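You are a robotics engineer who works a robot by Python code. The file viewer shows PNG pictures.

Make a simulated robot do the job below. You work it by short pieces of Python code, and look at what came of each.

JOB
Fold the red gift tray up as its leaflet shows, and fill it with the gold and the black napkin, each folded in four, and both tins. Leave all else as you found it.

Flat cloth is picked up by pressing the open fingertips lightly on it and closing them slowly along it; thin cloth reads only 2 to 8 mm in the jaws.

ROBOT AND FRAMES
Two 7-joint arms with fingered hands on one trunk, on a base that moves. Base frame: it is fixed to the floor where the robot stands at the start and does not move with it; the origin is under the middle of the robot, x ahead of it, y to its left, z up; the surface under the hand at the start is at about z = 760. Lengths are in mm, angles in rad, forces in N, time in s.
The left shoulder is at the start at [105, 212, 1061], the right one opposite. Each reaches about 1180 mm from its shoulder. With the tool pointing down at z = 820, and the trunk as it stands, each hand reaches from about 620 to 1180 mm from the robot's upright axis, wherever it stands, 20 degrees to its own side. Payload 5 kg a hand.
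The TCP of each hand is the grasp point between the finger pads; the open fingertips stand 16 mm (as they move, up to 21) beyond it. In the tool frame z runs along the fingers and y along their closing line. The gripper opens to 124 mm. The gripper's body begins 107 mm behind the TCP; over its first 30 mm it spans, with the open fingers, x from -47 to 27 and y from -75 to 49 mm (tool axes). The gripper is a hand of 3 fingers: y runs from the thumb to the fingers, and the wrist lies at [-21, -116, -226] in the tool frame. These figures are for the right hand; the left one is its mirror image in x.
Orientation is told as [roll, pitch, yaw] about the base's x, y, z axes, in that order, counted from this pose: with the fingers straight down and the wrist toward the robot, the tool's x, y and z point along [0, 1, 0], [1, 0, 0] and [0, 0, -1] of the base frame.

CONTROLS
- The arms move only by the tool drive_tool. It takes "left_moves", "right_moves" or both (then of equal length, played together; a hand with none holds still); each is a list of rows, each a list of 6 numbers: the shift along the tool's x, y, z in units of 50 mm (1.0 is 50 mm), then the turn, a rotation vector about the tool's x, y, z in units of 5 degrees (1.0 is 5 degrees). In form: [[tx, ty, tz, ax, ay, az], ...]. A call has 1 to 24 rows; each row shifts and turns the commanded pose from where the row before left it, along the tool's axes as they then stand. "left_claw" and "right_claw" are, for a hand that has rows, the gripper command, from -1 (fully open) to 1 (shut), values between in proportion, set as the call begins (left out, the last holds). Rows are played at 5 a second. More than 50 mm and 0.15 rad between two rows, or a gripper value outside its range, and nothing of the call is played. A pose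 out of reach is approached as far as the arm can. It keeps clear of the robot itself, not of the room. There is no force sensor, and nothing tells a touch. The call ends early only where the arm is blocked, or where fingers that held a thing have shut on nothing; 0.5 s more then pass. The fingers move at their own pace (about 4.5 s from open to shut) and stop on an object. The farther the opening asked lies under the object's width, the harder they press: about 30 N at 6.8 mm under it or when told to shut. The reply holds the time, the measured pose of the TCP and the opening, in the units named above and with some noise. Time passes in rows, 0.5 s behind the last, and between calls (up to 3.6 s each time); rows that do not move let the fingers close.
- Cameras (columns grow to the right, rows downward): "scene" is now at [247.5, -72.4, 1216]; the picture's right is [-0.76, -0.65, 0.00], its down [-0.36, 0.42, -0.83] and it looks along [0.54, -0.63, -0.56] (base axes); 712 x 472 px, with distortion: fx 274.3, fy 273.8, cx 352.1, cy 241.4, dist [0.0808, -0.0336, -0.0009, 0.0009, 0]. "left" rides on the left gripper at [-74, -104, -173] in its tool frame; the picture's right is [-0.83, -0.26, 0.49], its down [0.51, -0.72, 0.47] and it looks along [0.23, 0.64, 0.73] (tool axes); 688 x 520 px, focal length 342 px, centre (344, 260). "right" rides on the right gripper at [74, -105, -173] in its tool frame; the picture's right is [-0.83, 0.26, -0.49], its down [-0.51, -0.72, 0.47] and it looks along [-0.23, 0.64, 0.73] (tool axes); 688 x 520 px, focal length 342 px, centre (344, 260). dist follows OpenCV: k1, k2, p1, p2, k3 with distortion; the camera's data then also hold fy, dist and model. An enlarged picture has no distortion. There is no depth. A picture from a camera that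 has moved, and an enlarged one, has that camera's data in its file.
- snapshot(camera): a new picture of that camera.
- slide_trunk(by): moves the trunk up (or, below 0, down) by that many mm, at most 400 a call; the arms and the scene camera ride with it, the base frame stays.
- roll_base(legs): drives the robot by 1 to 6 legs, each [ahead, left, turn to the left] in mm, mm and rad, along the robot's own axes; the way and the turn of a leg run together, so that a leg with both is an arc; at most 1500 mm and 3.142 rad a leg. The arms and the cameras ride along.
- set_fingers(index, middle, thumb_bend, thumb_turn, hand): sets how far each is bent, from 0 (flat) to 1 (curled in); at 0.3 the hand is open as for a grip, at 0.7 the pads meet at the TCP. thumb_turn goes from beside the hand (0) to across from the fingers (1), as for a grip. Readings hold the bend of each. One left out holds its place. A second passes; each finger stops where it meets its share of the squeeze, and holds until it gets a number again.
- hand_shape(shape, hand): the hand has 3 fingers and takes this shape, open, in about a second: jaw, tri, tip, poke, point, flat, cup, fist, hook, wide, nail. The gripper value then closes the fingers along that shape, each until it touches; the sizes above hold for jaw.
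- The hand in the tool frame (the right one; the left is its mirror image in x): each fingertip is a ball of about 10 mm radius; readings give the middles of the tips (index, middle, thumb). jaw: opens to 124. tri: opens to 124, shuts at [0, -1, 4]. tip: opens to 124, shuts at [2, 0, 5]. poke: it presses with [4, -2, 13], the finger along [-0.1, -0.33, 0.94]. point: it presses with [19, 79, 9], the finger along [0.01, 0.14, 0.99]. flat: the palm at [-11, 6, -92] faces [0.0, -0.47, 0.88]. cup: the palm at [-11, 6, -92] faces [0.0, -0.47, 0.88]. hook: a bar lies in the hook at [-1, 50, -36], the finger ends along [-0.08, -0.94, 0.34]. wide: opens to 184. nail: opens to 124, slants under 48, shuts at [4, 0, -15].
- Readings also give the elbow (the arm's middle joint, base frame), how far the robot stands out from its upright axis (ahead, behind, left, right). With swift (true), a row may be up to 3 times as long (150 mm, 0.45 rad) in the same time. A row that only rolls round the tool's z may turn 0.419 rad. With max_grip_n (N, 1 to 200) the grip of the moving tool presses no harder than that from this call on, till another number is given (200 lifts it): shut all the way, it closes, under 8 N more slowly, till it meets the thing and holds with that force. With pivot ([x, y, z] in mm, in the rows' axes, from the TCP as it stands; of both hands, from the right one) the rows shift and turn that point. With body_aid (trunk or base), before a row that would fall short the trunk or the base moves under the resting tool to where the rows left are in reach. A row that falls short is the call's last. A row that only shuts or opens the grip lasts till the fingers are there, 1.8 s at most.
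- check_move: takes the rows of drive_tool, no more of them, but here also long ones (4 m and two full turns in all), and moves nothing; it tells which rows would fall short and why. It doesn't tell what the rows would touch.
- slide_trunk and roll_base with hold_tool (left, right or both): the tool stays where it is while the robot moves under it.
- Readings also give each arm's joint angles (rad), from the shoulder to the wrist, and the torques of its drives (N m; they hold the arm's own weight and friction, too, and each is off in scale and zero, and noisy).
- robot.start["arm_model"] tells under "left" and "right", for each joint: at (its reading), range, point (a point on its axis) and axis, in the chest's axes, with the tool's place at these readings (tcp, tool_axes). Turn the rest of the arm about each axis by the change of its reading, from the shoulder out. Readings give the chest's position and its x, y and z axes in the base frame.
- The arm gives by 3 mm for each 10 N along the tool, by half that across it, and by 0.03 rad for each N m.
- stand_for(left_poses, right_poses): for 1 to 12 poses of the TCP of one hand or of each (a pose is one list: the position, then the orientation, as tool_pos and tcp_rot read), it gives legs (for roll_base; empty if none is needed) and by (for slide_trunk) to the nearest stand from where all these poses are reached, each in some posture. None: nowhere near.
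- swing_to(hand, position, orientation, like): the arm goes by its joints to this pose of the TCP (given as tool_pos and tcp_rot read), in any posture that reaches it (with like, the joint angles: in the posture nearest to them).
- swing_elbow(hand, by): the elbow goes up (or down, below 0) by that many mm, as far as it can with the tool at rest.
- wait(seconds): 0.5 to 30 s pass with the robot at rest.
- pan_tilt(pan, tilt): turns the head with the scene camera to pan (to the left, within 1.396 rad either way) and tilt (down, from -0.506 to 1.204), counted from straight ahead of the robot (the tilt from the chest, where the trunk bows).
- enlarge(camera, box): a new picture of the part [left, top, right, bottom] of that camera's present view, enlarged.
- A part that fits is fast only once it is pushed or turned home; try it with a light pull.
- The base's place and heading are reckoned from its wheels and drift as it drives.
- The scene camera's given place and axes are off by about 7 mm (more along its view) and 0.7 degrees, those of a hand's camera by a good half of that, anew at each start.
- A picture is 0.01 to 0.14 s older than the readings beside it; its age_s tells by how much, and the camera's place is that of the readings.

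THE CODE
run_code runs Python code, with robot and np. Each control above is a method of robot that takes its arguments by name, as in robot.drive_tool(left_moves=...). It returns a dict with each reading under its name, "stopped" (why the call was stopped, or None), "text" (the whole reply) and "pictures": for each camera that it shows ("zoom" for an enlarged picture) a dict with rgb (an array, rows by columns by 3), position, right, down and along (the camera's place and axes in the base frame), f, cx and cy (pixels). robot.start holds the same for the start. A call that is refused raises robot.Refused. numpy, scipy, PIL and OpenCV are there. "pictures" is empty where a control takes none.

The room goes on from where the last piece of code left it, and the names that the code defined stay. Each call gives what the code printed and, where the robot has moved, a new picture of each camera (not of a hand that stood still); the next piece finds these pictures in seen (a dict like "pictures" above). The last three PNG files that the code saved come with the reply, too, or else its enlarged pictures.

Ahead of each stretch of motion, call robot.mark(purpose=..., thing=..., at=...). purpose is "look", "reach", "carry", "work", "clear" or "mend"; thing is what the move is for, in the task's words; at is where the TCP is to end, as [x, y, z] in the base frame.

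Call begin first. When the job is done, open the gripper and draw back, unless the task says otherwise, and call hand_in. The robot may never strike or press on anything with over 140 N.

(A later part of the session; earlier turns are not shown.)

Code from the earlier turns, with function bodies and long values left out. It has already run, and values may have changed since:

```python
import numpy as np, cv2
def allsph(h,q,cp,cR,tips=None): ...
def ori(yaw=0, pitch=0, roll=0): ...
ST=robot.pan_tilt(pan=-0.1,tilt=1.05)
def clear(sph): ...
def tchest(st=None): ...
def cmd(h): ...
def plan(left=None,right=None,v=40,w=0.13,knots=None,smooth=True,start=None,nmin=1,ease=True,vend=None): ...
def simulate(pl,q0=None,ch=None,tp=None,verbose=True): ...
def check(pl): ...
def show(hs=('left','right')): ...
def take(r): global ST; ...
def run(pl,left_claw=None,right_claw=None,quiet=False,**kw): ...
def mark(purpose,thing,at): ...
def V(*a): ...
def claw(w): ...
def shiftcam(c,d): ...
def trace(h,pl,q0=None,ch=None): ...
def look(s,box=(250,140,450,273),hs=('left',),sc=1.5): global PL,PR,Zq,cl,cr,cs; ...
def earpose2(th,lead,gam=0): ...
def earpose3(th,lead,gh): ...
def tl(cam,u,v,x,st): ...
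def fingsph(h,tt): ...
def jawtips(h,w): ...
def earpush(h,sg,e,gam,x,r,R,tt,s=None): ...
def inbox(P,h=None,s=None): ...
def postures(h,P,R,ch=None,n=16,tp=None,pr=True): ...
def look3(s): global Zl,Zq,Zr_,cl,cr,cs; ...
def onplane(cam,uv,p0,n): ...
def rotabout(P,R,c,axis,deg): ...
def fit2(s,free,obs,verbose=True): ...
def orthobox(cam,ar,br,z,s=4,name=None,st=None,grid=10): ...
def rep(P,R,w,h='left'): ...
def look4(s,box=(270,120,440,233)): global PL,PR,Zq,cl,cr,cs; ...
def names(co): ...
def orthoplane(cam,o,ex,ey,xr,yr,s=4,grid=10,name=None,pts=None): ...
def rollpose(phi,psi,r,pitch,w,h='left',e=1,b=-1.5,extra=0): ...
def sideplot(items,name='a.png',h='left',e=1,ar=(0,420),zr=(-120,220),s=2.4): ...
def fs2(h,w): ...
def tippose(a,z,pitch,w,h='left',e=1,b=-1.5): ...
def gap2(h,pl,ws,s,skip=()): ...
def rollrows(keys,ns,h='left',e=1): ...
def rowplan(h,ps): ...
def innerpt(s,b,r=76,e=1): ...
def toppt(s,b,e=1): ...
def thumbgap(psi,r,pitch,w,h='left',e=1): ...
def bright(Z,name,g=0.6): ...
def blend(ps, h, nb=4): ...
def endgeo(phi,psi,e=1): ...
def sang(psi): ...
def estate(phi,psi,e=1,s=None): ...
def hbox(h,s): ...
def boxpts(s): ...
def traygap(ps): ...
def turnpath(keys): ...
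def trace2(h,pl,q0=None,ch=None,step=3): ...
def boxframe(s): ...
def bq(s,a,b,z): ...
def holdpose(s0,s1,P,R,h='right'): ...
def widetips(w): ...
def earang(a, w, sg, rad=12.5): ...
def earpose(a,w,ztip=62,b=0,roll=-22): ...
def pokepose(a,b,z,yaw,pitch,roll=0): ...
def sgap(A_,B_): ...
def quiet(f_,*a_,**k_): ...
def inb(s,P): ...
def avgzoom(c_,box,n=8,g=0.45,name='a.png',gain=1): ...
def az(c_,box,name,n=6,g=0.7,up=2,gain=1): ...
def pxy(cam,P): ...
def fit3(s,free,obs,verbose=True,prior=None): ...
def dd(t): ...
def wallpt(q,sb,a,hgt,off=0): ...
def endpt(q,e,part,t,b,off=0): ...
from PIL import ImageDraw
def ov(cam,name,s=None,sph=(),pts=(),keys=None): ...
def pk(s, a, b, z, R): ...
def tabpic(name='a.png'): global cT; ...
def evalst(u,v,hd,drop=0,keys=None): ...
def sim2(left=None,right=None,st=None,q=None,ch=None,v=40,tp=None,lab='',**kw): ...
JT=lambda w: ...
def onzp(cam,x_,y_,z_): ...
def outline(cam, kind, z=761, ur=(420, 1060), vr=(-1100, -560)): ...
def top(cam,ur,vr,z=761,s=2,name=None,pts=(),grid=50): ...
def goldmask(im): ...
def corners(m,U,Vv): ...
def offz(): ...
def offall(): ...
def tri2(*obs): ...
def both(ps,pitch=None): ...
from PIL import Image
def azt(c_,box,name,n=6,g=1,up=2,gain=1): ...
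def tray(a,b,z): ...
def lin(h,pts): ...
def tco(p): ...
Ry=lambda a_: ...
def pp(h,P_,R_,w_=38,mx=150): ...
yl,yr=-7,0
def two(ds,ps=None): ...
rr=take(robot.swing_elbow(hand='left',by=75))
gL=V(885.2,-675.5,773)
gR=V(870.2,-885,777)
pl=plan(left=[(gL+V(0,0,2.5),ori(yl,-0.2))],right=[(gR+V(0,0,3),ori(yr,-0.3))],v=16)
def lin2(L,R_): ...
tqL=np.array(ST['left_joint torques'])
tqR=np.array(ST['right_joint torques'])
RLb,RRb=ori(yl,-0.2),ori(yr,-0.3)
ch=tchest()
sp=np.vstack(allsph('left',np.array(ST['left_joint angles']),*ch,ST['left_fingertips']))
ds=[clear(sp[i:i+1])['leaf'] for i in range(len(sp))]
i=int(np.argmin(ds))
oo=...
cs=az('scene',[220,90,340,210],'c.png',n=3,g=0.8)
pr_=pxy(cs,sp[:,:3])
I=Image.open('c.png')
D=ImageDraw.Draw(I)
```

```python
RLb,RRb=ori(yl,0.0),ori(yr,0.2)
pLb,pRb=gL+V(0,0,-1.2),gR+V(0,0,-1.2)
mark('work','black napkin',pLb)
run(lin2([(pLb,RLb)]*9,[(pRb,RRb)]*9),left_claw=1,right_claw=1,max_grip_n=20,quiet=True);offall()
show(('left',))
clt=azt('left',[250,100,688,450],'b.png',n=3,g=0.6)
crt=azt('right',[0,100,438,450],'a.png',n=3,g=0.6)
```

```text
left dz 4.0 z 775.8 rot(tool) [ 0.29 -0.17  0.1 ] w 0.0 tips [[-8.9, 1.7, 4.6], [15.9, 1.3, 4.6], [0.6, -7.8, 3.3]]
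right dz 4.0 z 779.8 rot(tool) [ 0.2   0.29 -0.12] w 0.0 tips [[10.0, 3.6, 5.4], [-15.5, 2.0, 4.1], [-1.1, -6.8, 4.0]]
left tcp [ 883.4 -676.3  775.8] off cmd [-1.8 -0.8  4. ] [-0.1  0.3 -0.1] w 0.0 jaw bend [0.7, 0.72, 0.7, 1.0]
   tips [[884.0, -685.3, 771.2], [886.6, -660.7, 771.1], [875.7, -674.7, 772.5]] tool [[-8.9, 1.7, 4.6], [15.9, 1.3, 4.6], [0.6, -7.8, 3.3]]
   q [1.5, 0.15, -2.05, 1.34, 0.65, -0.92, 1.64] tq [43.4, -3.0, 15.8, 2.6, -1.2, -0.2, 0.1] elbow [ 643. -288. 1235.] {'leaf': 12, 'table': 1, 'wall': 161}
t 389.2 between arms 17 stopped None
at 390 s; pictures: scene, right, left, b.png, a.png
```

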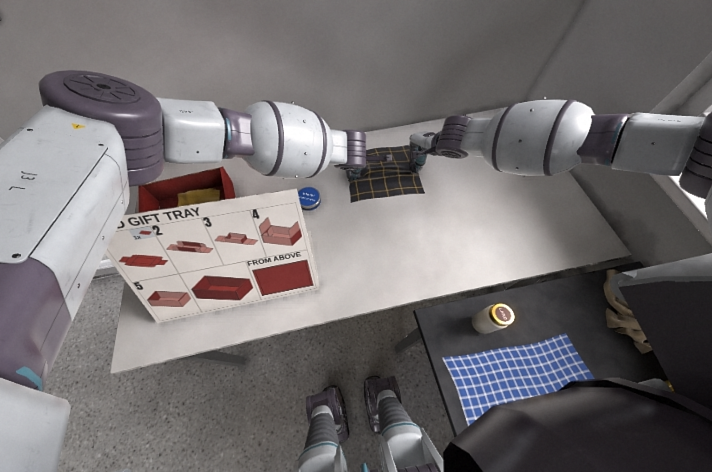

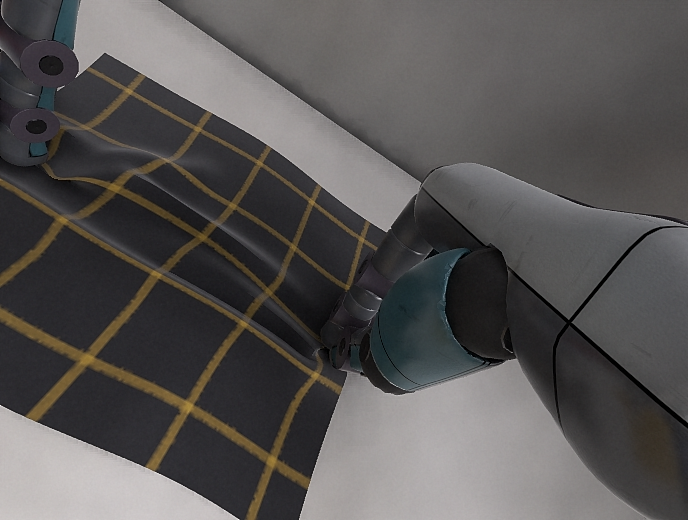

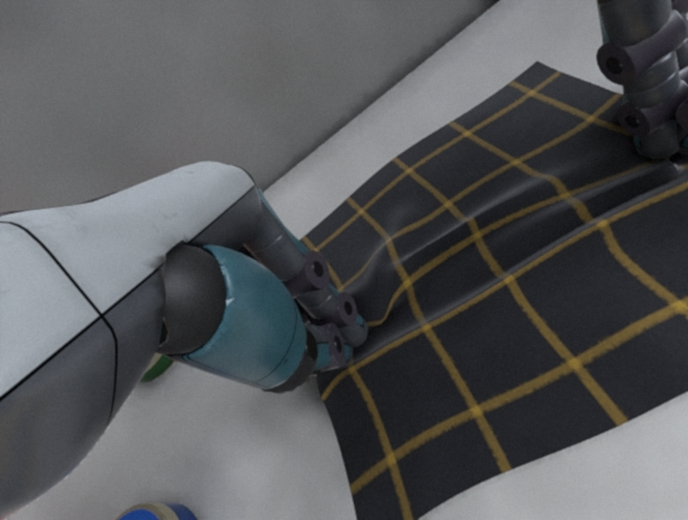

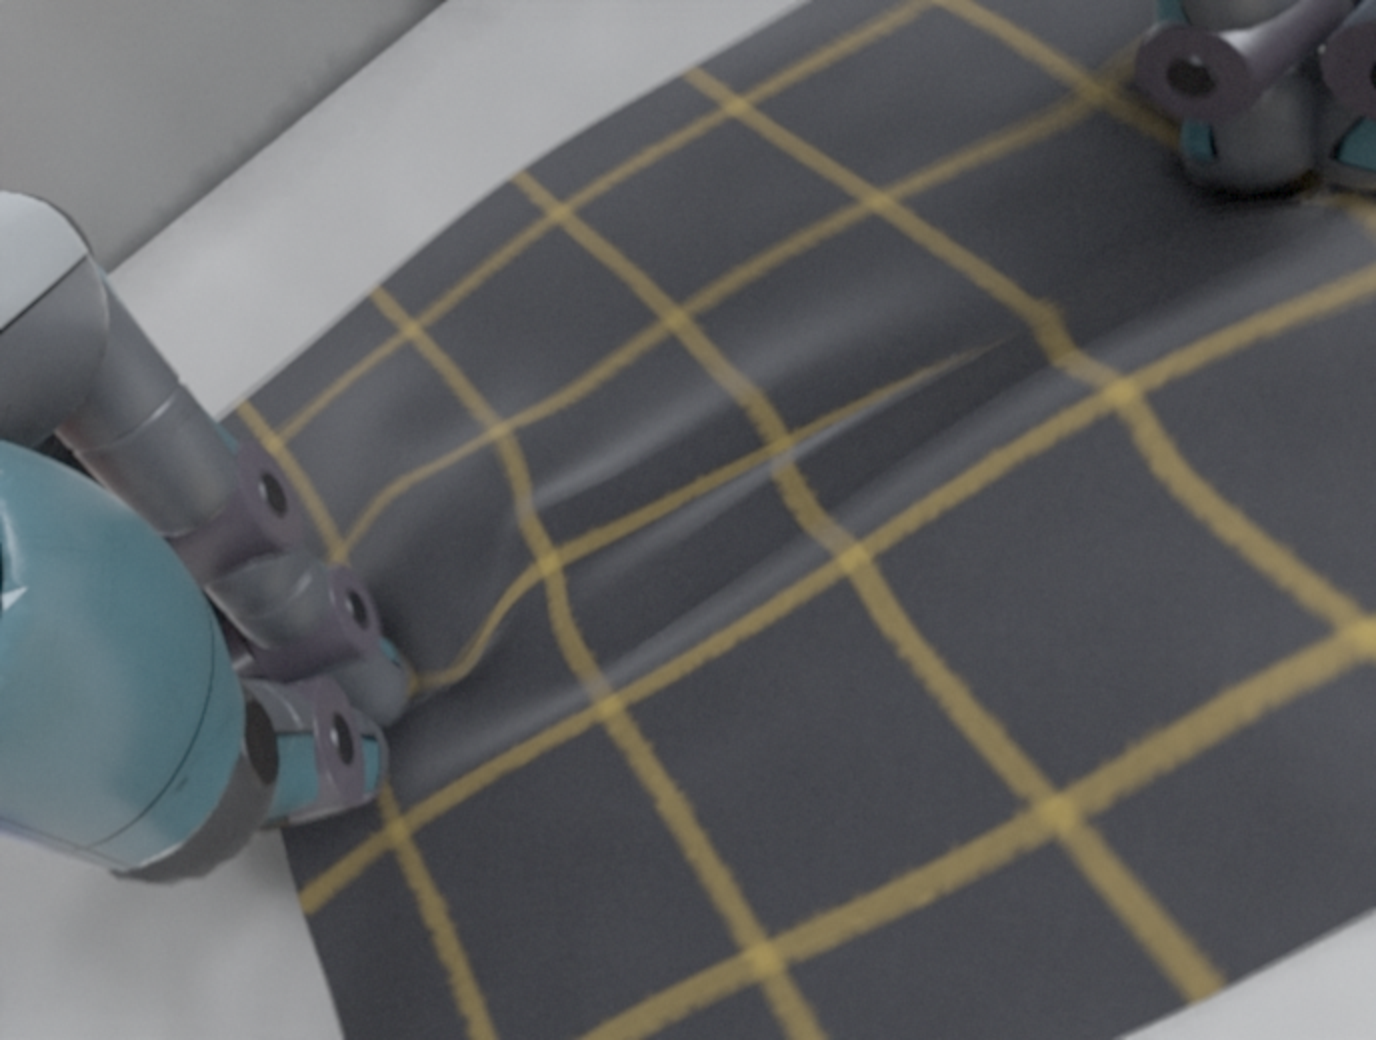

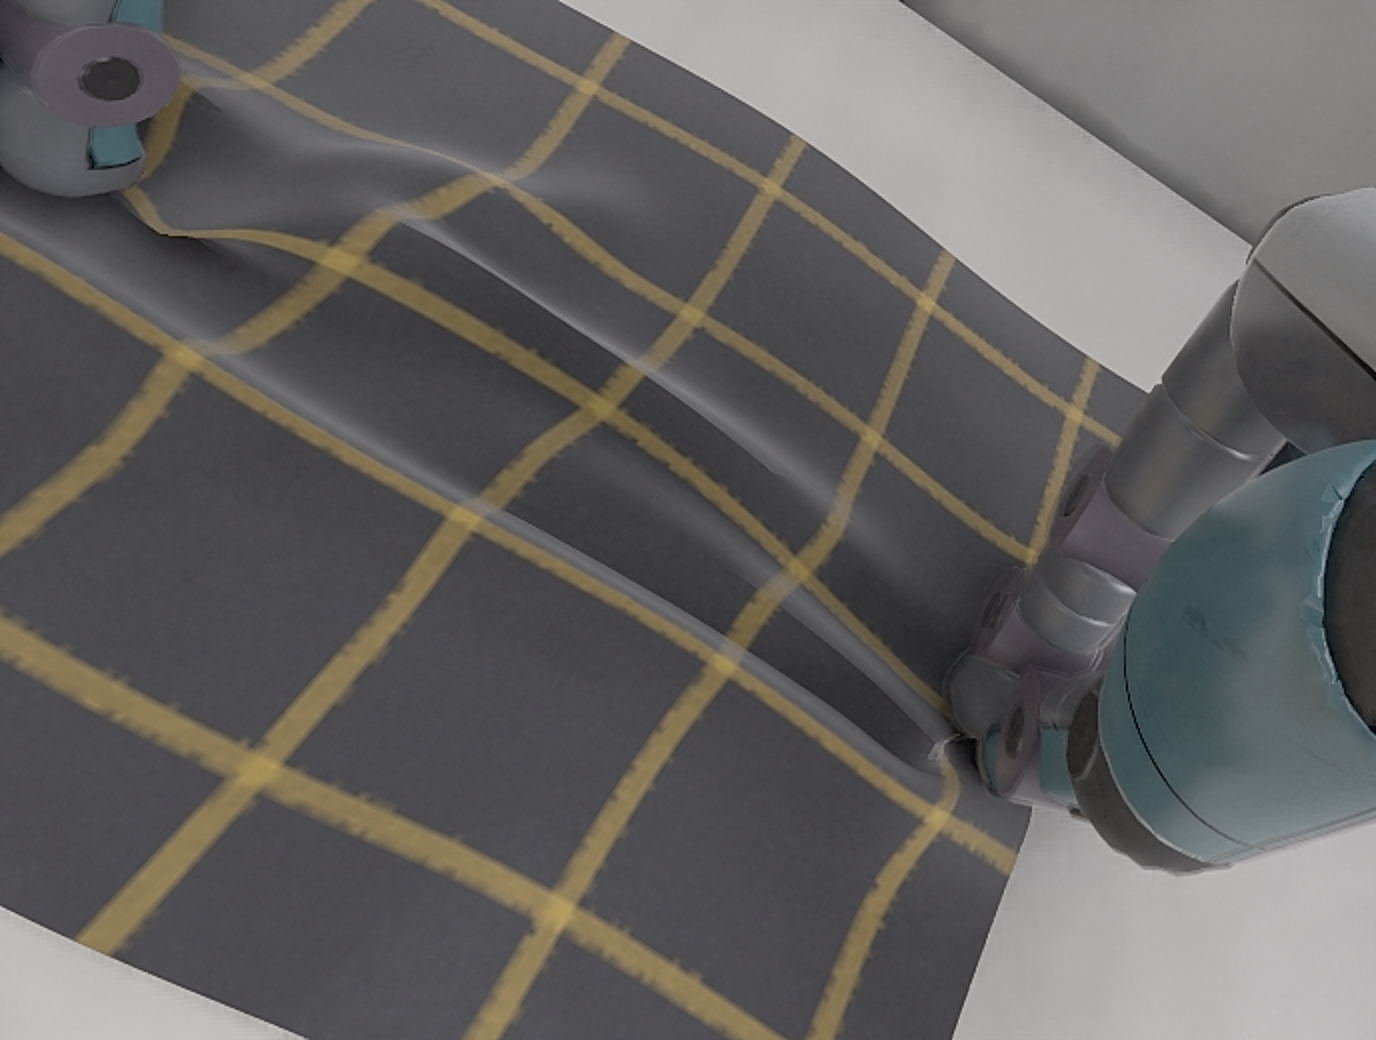

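```python
mark('work','black napkin',pLb+V(0,0,135))
ds=(6,14,24,36,48)
run(lin2([(pLb+V(0,d*0.03,d),RLb) for d in ds],[(pRb+V(0,-d*0.03,d),RRb) for d in ds]),quiet=True);offall()
show(('left',))
clt=azt('left',[250,100,688,450],'b.png',n=3,g=0.6)
crt=azt('right',[0,100,438,450],'a.png',n=3,g=0.6)
cs=az('scene',[330,132,440,220],'c.png',n=3,g=0.7)
```

```text
left dz -0.1 z 819.7 rot(tool) [ 0.    0.   -0.01] w 0.0 tips [[-9.3, 1.7, 3.8], [15.4, 5.0, 5.3], [4.1, -8.4, 3.5]]
right dz 0.6 z 824.4 rot(tool) [ 0.09  0.23 -0.12] w 0.0 tips [[9.0, 4.9, 5.0], [-16.3, 5.6, 5.6], [-3.2, -5.6, 3.8]]
left tcp [ 885.8 -674.   819.7] off cmd [ 0.6  0.  -0.1] [0. 0. 0.] w 0.0 jaw bend [0.7, 0.71, 0.7, 1.0]
   tips [[886.3, -683.5, 815.9], [892.6, -659.3, 814.4], [878.0, -668.9, 816.2]] tool [[-9.3, 1.7, 3.8], [15.4, 5.0, 5.3], [4.1, -8.4, 3.5]]
   q [1.57, 0.18, -2.03, 1.42, 0.69, -0.96, 1.63] tq [48.0, -4.9, 19.9, 3.7, -1.3, 0.3, 0.1] elbow [ 650. -274. 1264.] {'leaf': 44, 'table': 43, 'wall': 159}
t 391.5 between arms 20 stopped None
at 393 s; pictures: scene, right, left, b.png, a.png, c.png
```

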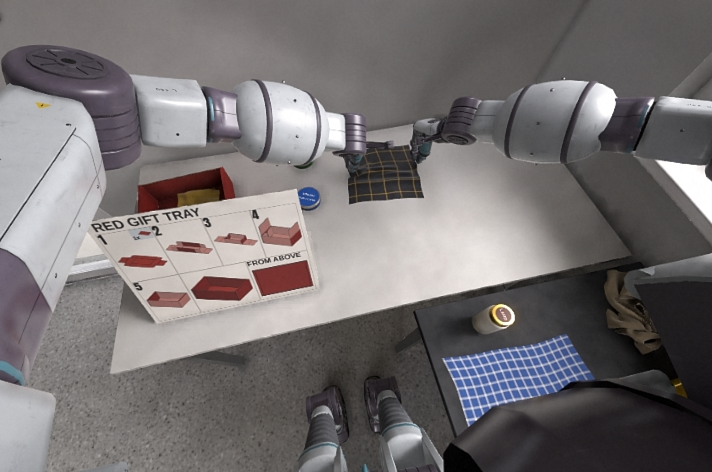

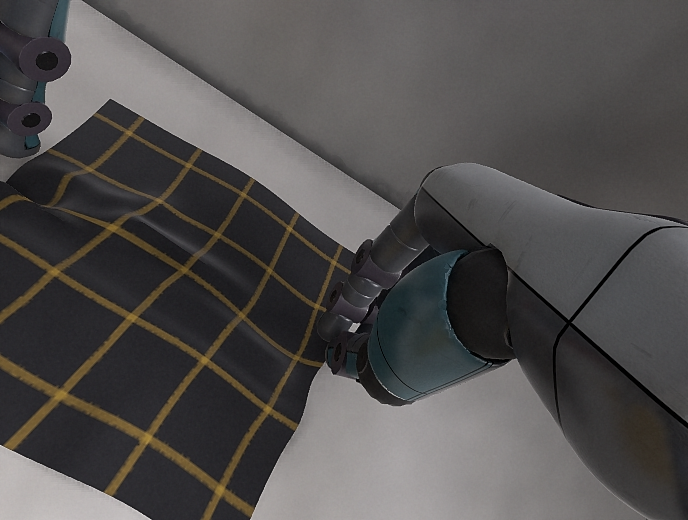

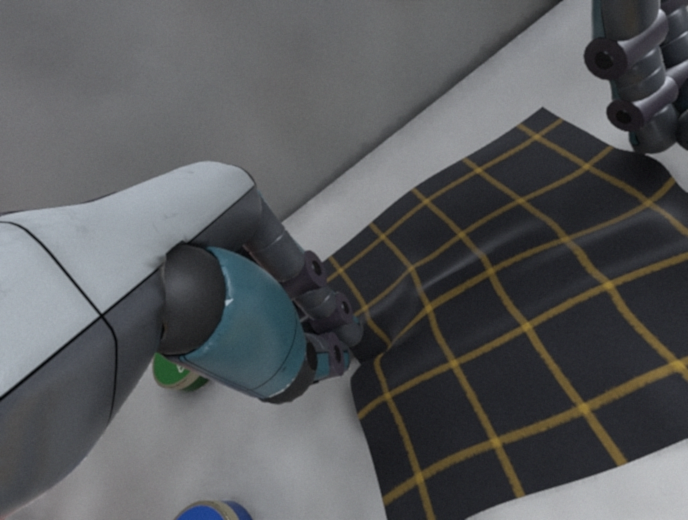

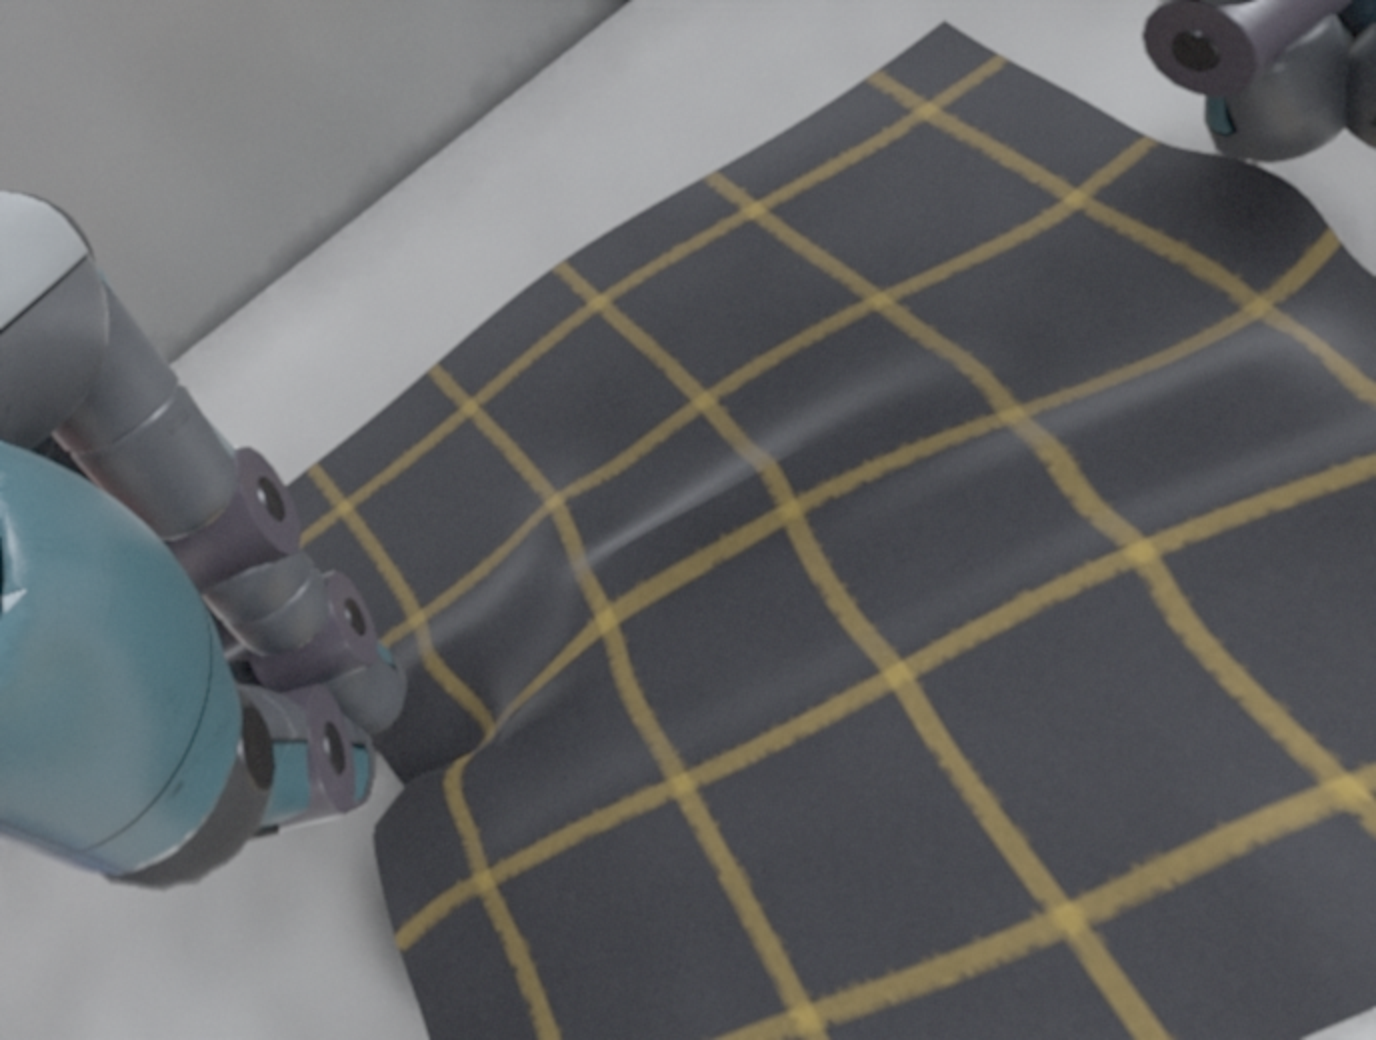

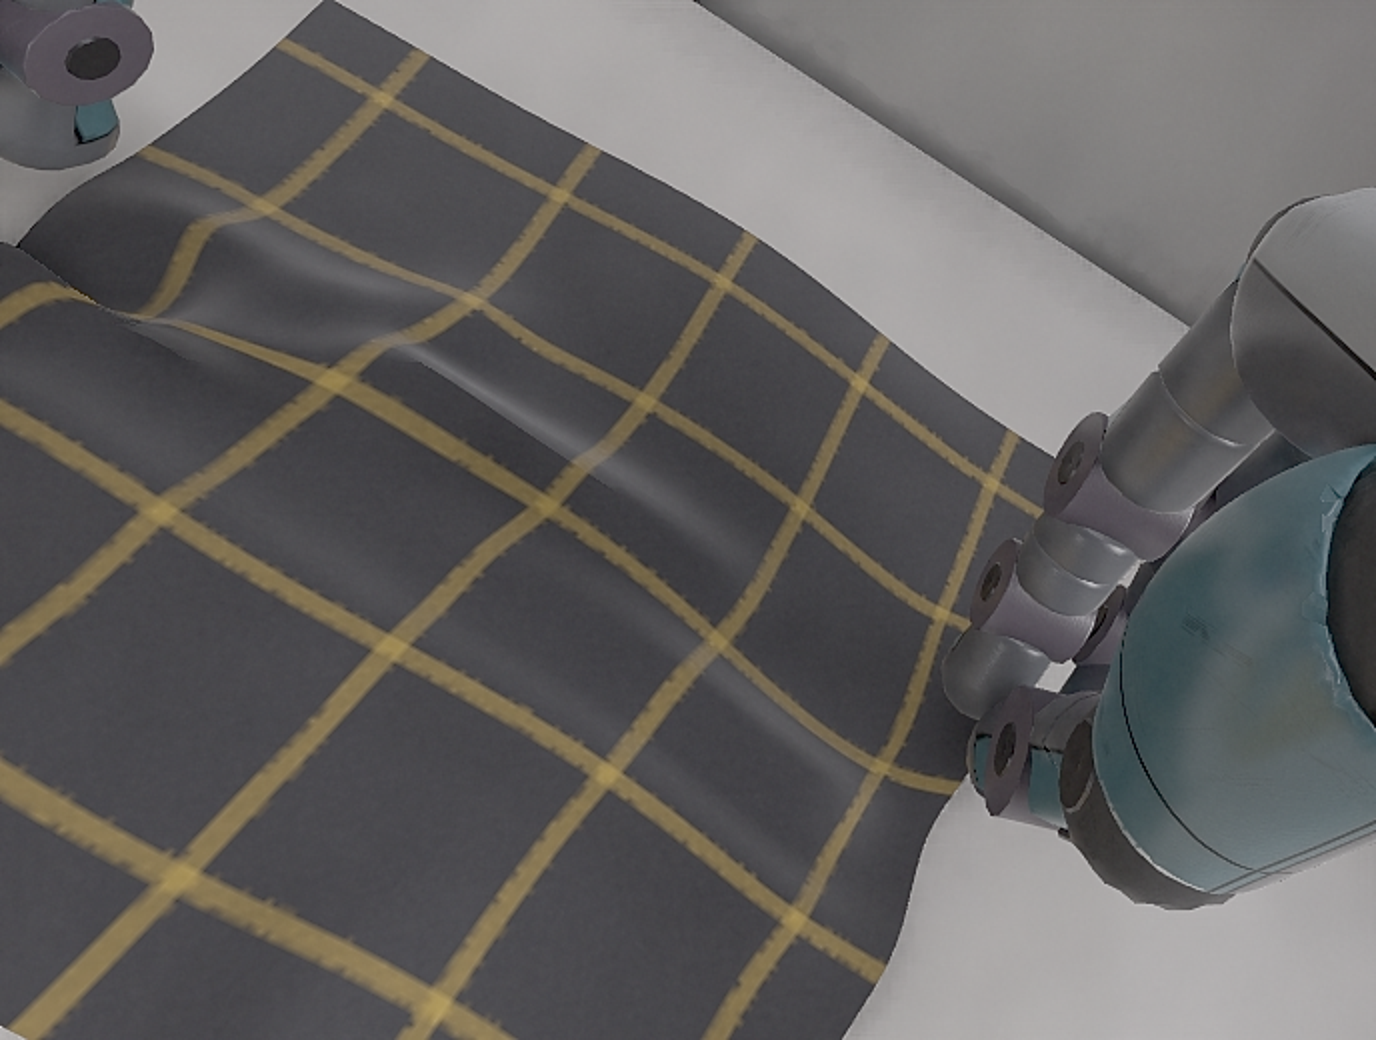

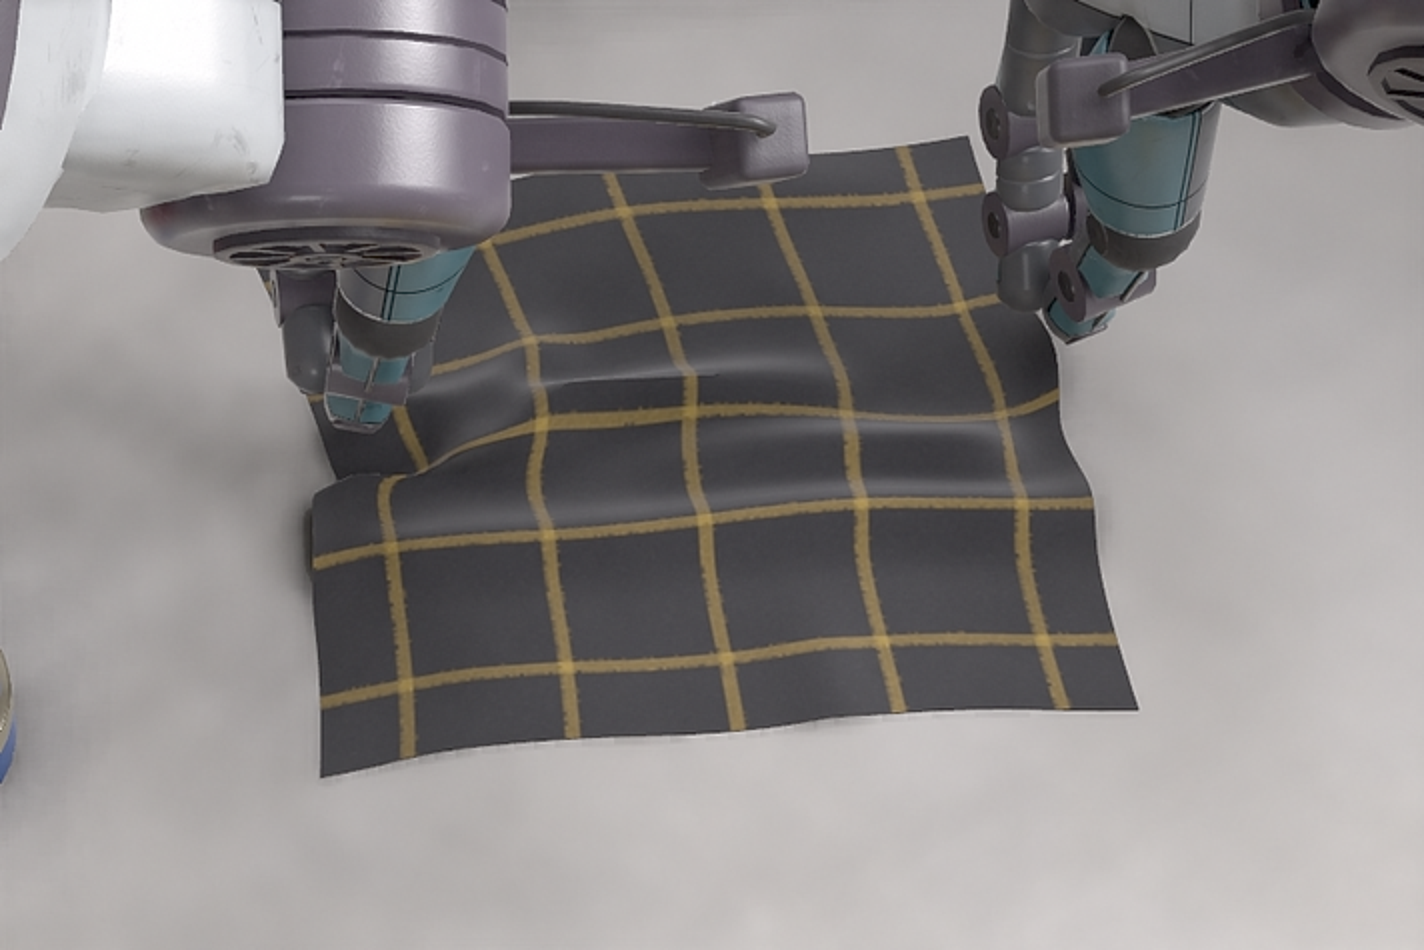

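```python
cs_=dict(shiftcam(cs,V(3,5,0)));cs_['up']=cs['up']
obs={'L-50':[(clt,(483,878)),(cs_,(392,547))],
'L0':[(clt,(492,727)),(crt,(150,318)),(cs_,(423,468))],
'L+50':[(clt,(420,620)),(crt,(258,207))],
'Lbump_near':[(clt,(453,778)),(crt,(52,292)),(cs_,(386,490))],
'Lbump_far':[(clt,(430,660)),(crt,(203,228))],
'2,-50':[(clt,(683,785)),(crt,(160,515)),(cs_,(548,535))],
'2,0':[(clt,(607,620)),(crt,(331,378)),(cs_,(540,422))],
'2,+20':[(clt,(580,565)),(crt,(390,342))],
'2,+50':[(clt,(556,502)),(crt,(473,299)),(cs_,(532,341))],
'3,0':[(clt,(792,510)),(crt,(547,508)),(cs_,(690,414))],
'4,0':[(clt,(1013,415)),(crt,(720,642)),(cs_,(847,412))],
'R0':[(clt,(1260,305)),(crt,(880,768)),(cs_,(1002,413))],
'R-50':[(crt,(795,917)),(cs_,(1020,503))],
'R+50':[(clt,(1077,200)),(crt,(941,613)),(cs_,(961,305))],
'R+100':[(clt,(927,110)),(crt,(993,484)),(cs_,(917,197))],
'3,-100':[(crt,(180,878)),(cs_,(727,658))]}
for k,o in obs.items():
    p,e=tri2(*o);print(k,p.round(1),e)
```

```text
L-50 [ 847.9 -680.4  775.3] [5.1, 5.1]
L0 [ 878.1 -697.2  774.2] [3.2, 3.0, 5.9]
L+50 [ 916.  -692.2  775.8] [0.5, 0.5]
Lbump_near [ 872.1 -683.6  775.8] [3.4, 3.5, 6.7]
Lbump_far [ 903.2 -690.   777.9] [0.4, 0.4]
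2,-50 [ 843.4 -727.   774.8] [3.7, 3.3, 6.7]
2,0 [ 878.7 -733.9  785.6] [3.0, 3.6, 6.2]
2,+20 [ 899.3 -733.5  780.5] [0.4, 0.4]
2,+50 [ 914.5 -740.9  782.2] [3.3, 4.1, 6.3]
3,0 [ 881.8 -782.2  772.9] [3.5, 4.3, 7.5]
4,0 [ 877.5 -833.   762.5] [2.9, 5.2, 7.6]
R0 [ 873.1 -887.1  750.7] [1.5, 5.9, 6.1]
R-50 [ 830.8 -878.7  758.3] [5.3, 5.3]
R+50 [ 920.8 -887.2  752.2] [1.9, 6.9, 7.2]
R+100 [ 964.5 -884.2  760.9] [2.3, 6.5, 7.9]
3,-100 [ 791.6 -771.2  765.1] [5.8, 5.8]
at 393 s; pictures: none, as the robot has not moved
```

```python
clt=azt('left',[250,200,688,520],'b.png',n=3,g=0.6)
crt=azt('right',[0,180,438,520],'a.png',n=3,g=0.6)
top(clt,(810,950),(-790,-640),z=762,s=5,name='t2.png',grid=10)
top(crt,(810,950),(-920,-770),z=765,s=5,name='t1.png',grid=10)
a=Image.open('t2.png');b=Image.open('t1.png')
im=Image.new('RGB',(a.size[0]*2,a.size[1]));im.paste(a,(0,0));im.paste(b,(a.size[0],0))
c3=azt('right',[0,150,110,240],'a.png',n=5,g=0.5)
c4=azt('left',[578,150,688,240],'b.png',n=5,g=0.5)
im.save('t.png')
```

```text
at 393 s; pictures: a.png, b.png, t.png
```

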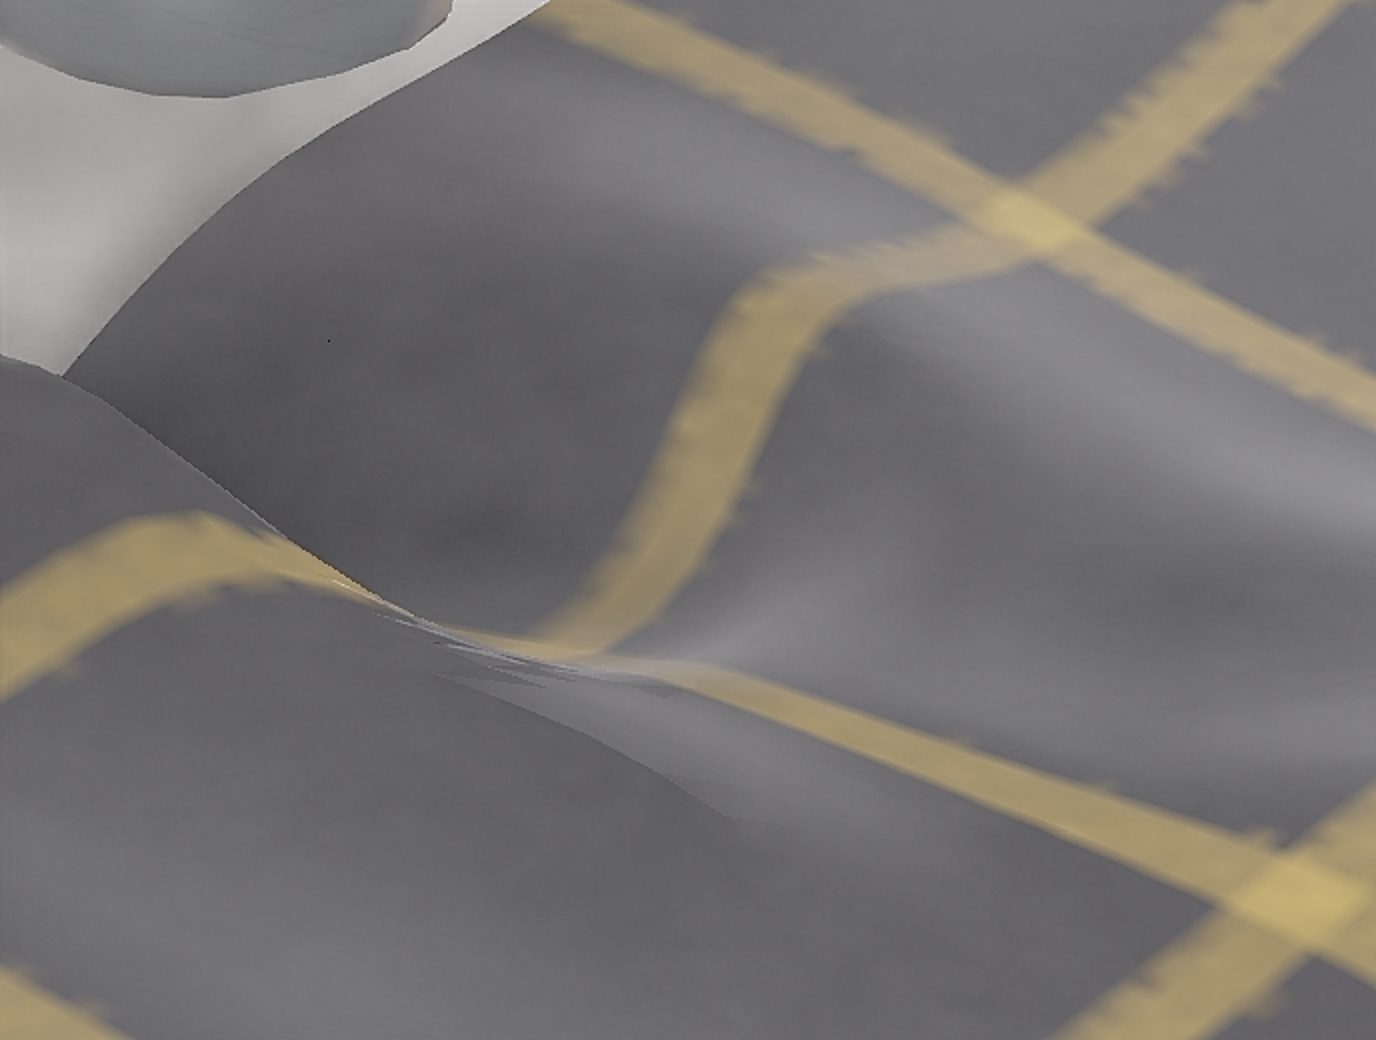

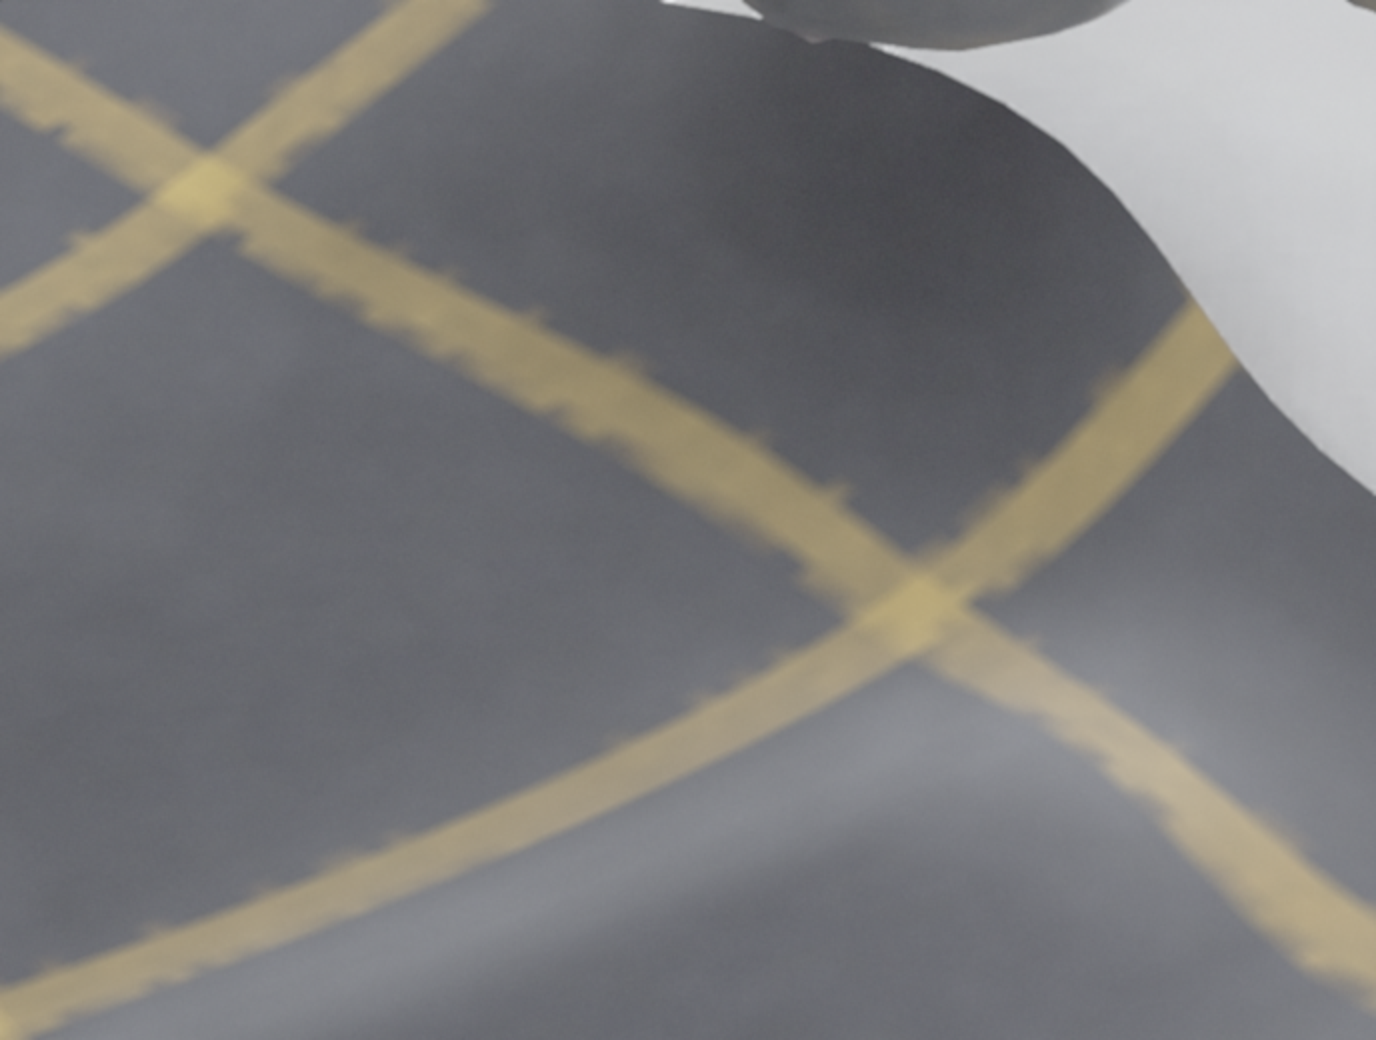

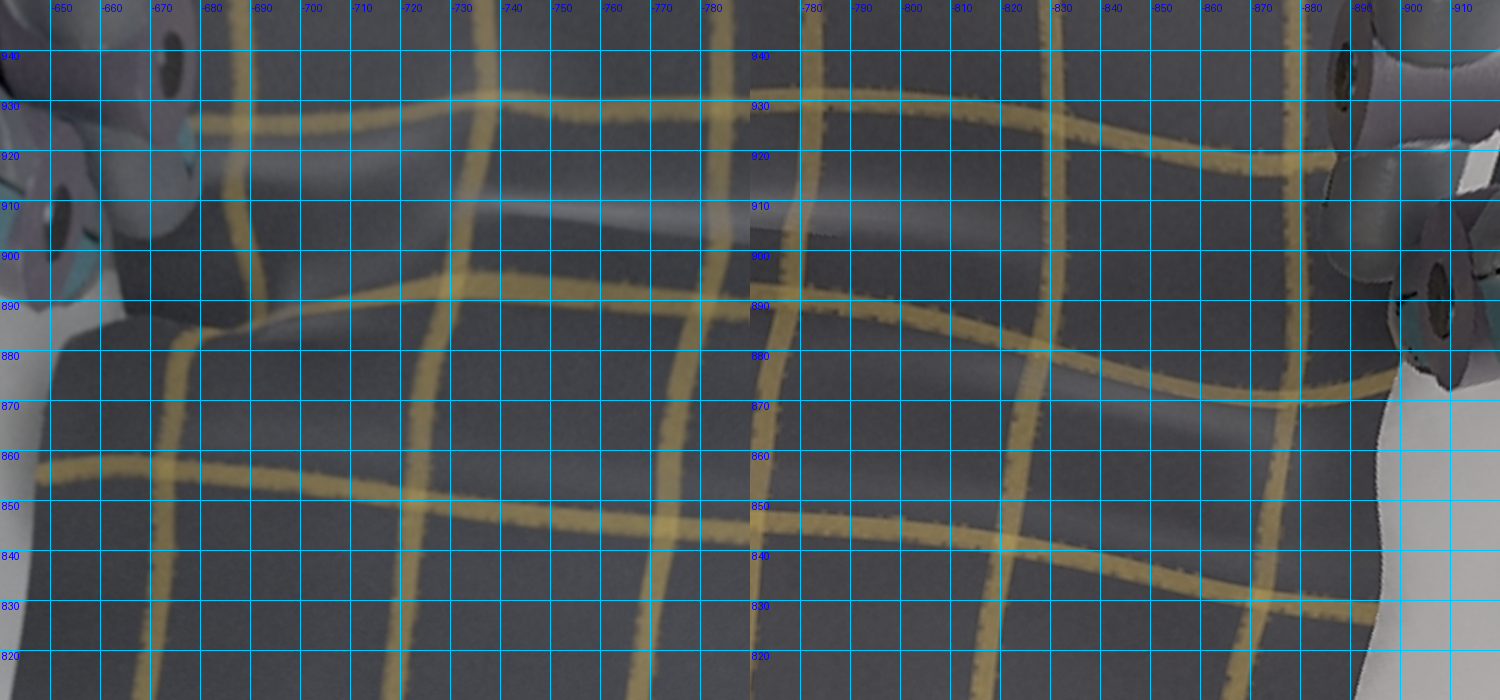

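```python
gL=V(890,-681,773);gR=V(873.5,-880,777)
RLb,RRb=ori(yl,-0.1),ori(yr-2,0.1)
PL,_=cmd('left');PR,_=cmd('right')
ts=[0.04,0.12,0.22,0.33,0.44,0.55,0.65,0.74,0.82,0.89,0.95,1]
pLb,pRb=gL+V(0,0,0.3),gR+V(0,0,0.3)
pl=lin2([(PL+(pLb-PL)*t,RLb) for t in ts],[(PR+(pRb-PR)*t,RRb) for t in ts])
simulate(pl,tp=JT(54));c_=check(pl)
if 'every row' in c_['text']:
    mark('mend','black napkin',pLb)
    run(pl,left_claw=claw(38),right_claw=claw(55),quiet=True);offall();show(('left',))
    clt=azt('left',[250,80,688,450],'b.png',n=3,g=0.6)
    crt=azt('right',[0,80,438,450],'a.png',n=3,g=0.6)
```

```text
sim left 12 rows {'leaf': 11, 'table': -3, 'wall': 155, 'err': 0, 'dq': 0} q [ 1.5   0.13 -2.05  1.32  0.65 -0.91  1.63] elbow [ 644. -294. 1232.]
sim right 12 rows {'leaf': 282, 'table': 1, 'wall': 173, 'err': 0, 'dq': 0} q [ 1.24  0.96 -1.65  1.57  0.57 -0.7   1.17] elbow [  437. -1118.  1216.]
between arms 2
check: every row is in reach
left fingertips at the last pose, as now bent (base frame): [[611.0, -949.0, 768.0], [626.0, -927.0, 768.0], [606.0, -932.0, 770.0]]
right fingertips at the last pose, as now bent (base frame): [[539.0, -1115.0, 772.0], [530.0, -1137.0, 772.0], [523.0, -1120.0, 775.0]]
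left dz 2.5 z 775.8 rot(tool) [-0.27 -0.11 -0.01] w 38.8 tips [[-8.6, 28.4, 4.8], [15.4, 29.0, 4.1], [0.2, -29.6, 3.1]]
right dz 2.1 z 779.4 rot(tool) [-0.3   0.17  0.  ] w 55.2 tips [[8.1, 36.5, 5.5], [-15.6, 36.7, 4.3], [0.0, -38.0, 3.6]]
left tcp [ 890.1 -680.5  775.8] off cmd [0.1 0.5 2.5] [-0.1 -0.3  0. ] w 38.8 jaw bend [0.58, 0.58, 0.58, 1.0]
   tips [[917.3, -692.6, 771.1], [920.8, -668.8, 771.8], [860.8, -676.8, 772.6]] tool [[-8.6, 28.4, 4.8], [15.4, 29.0, 4.1], [0.2, -29.6, 3.1]]
   q [1.5, 0.14, -2.04, 1.32, 0.65, -0.92, 1.63] tq [42.3, -5.2, 16.6, 5.1, -0.6, 0.4, 0.1] elbow [ 643. -294. 1232.] {'leaf': 11, 'table': -1, 'wall': 155}
t 395.8 between arms 3 stopped None
at 396 s; pictures: scene, right, left, b.png, a.png
```

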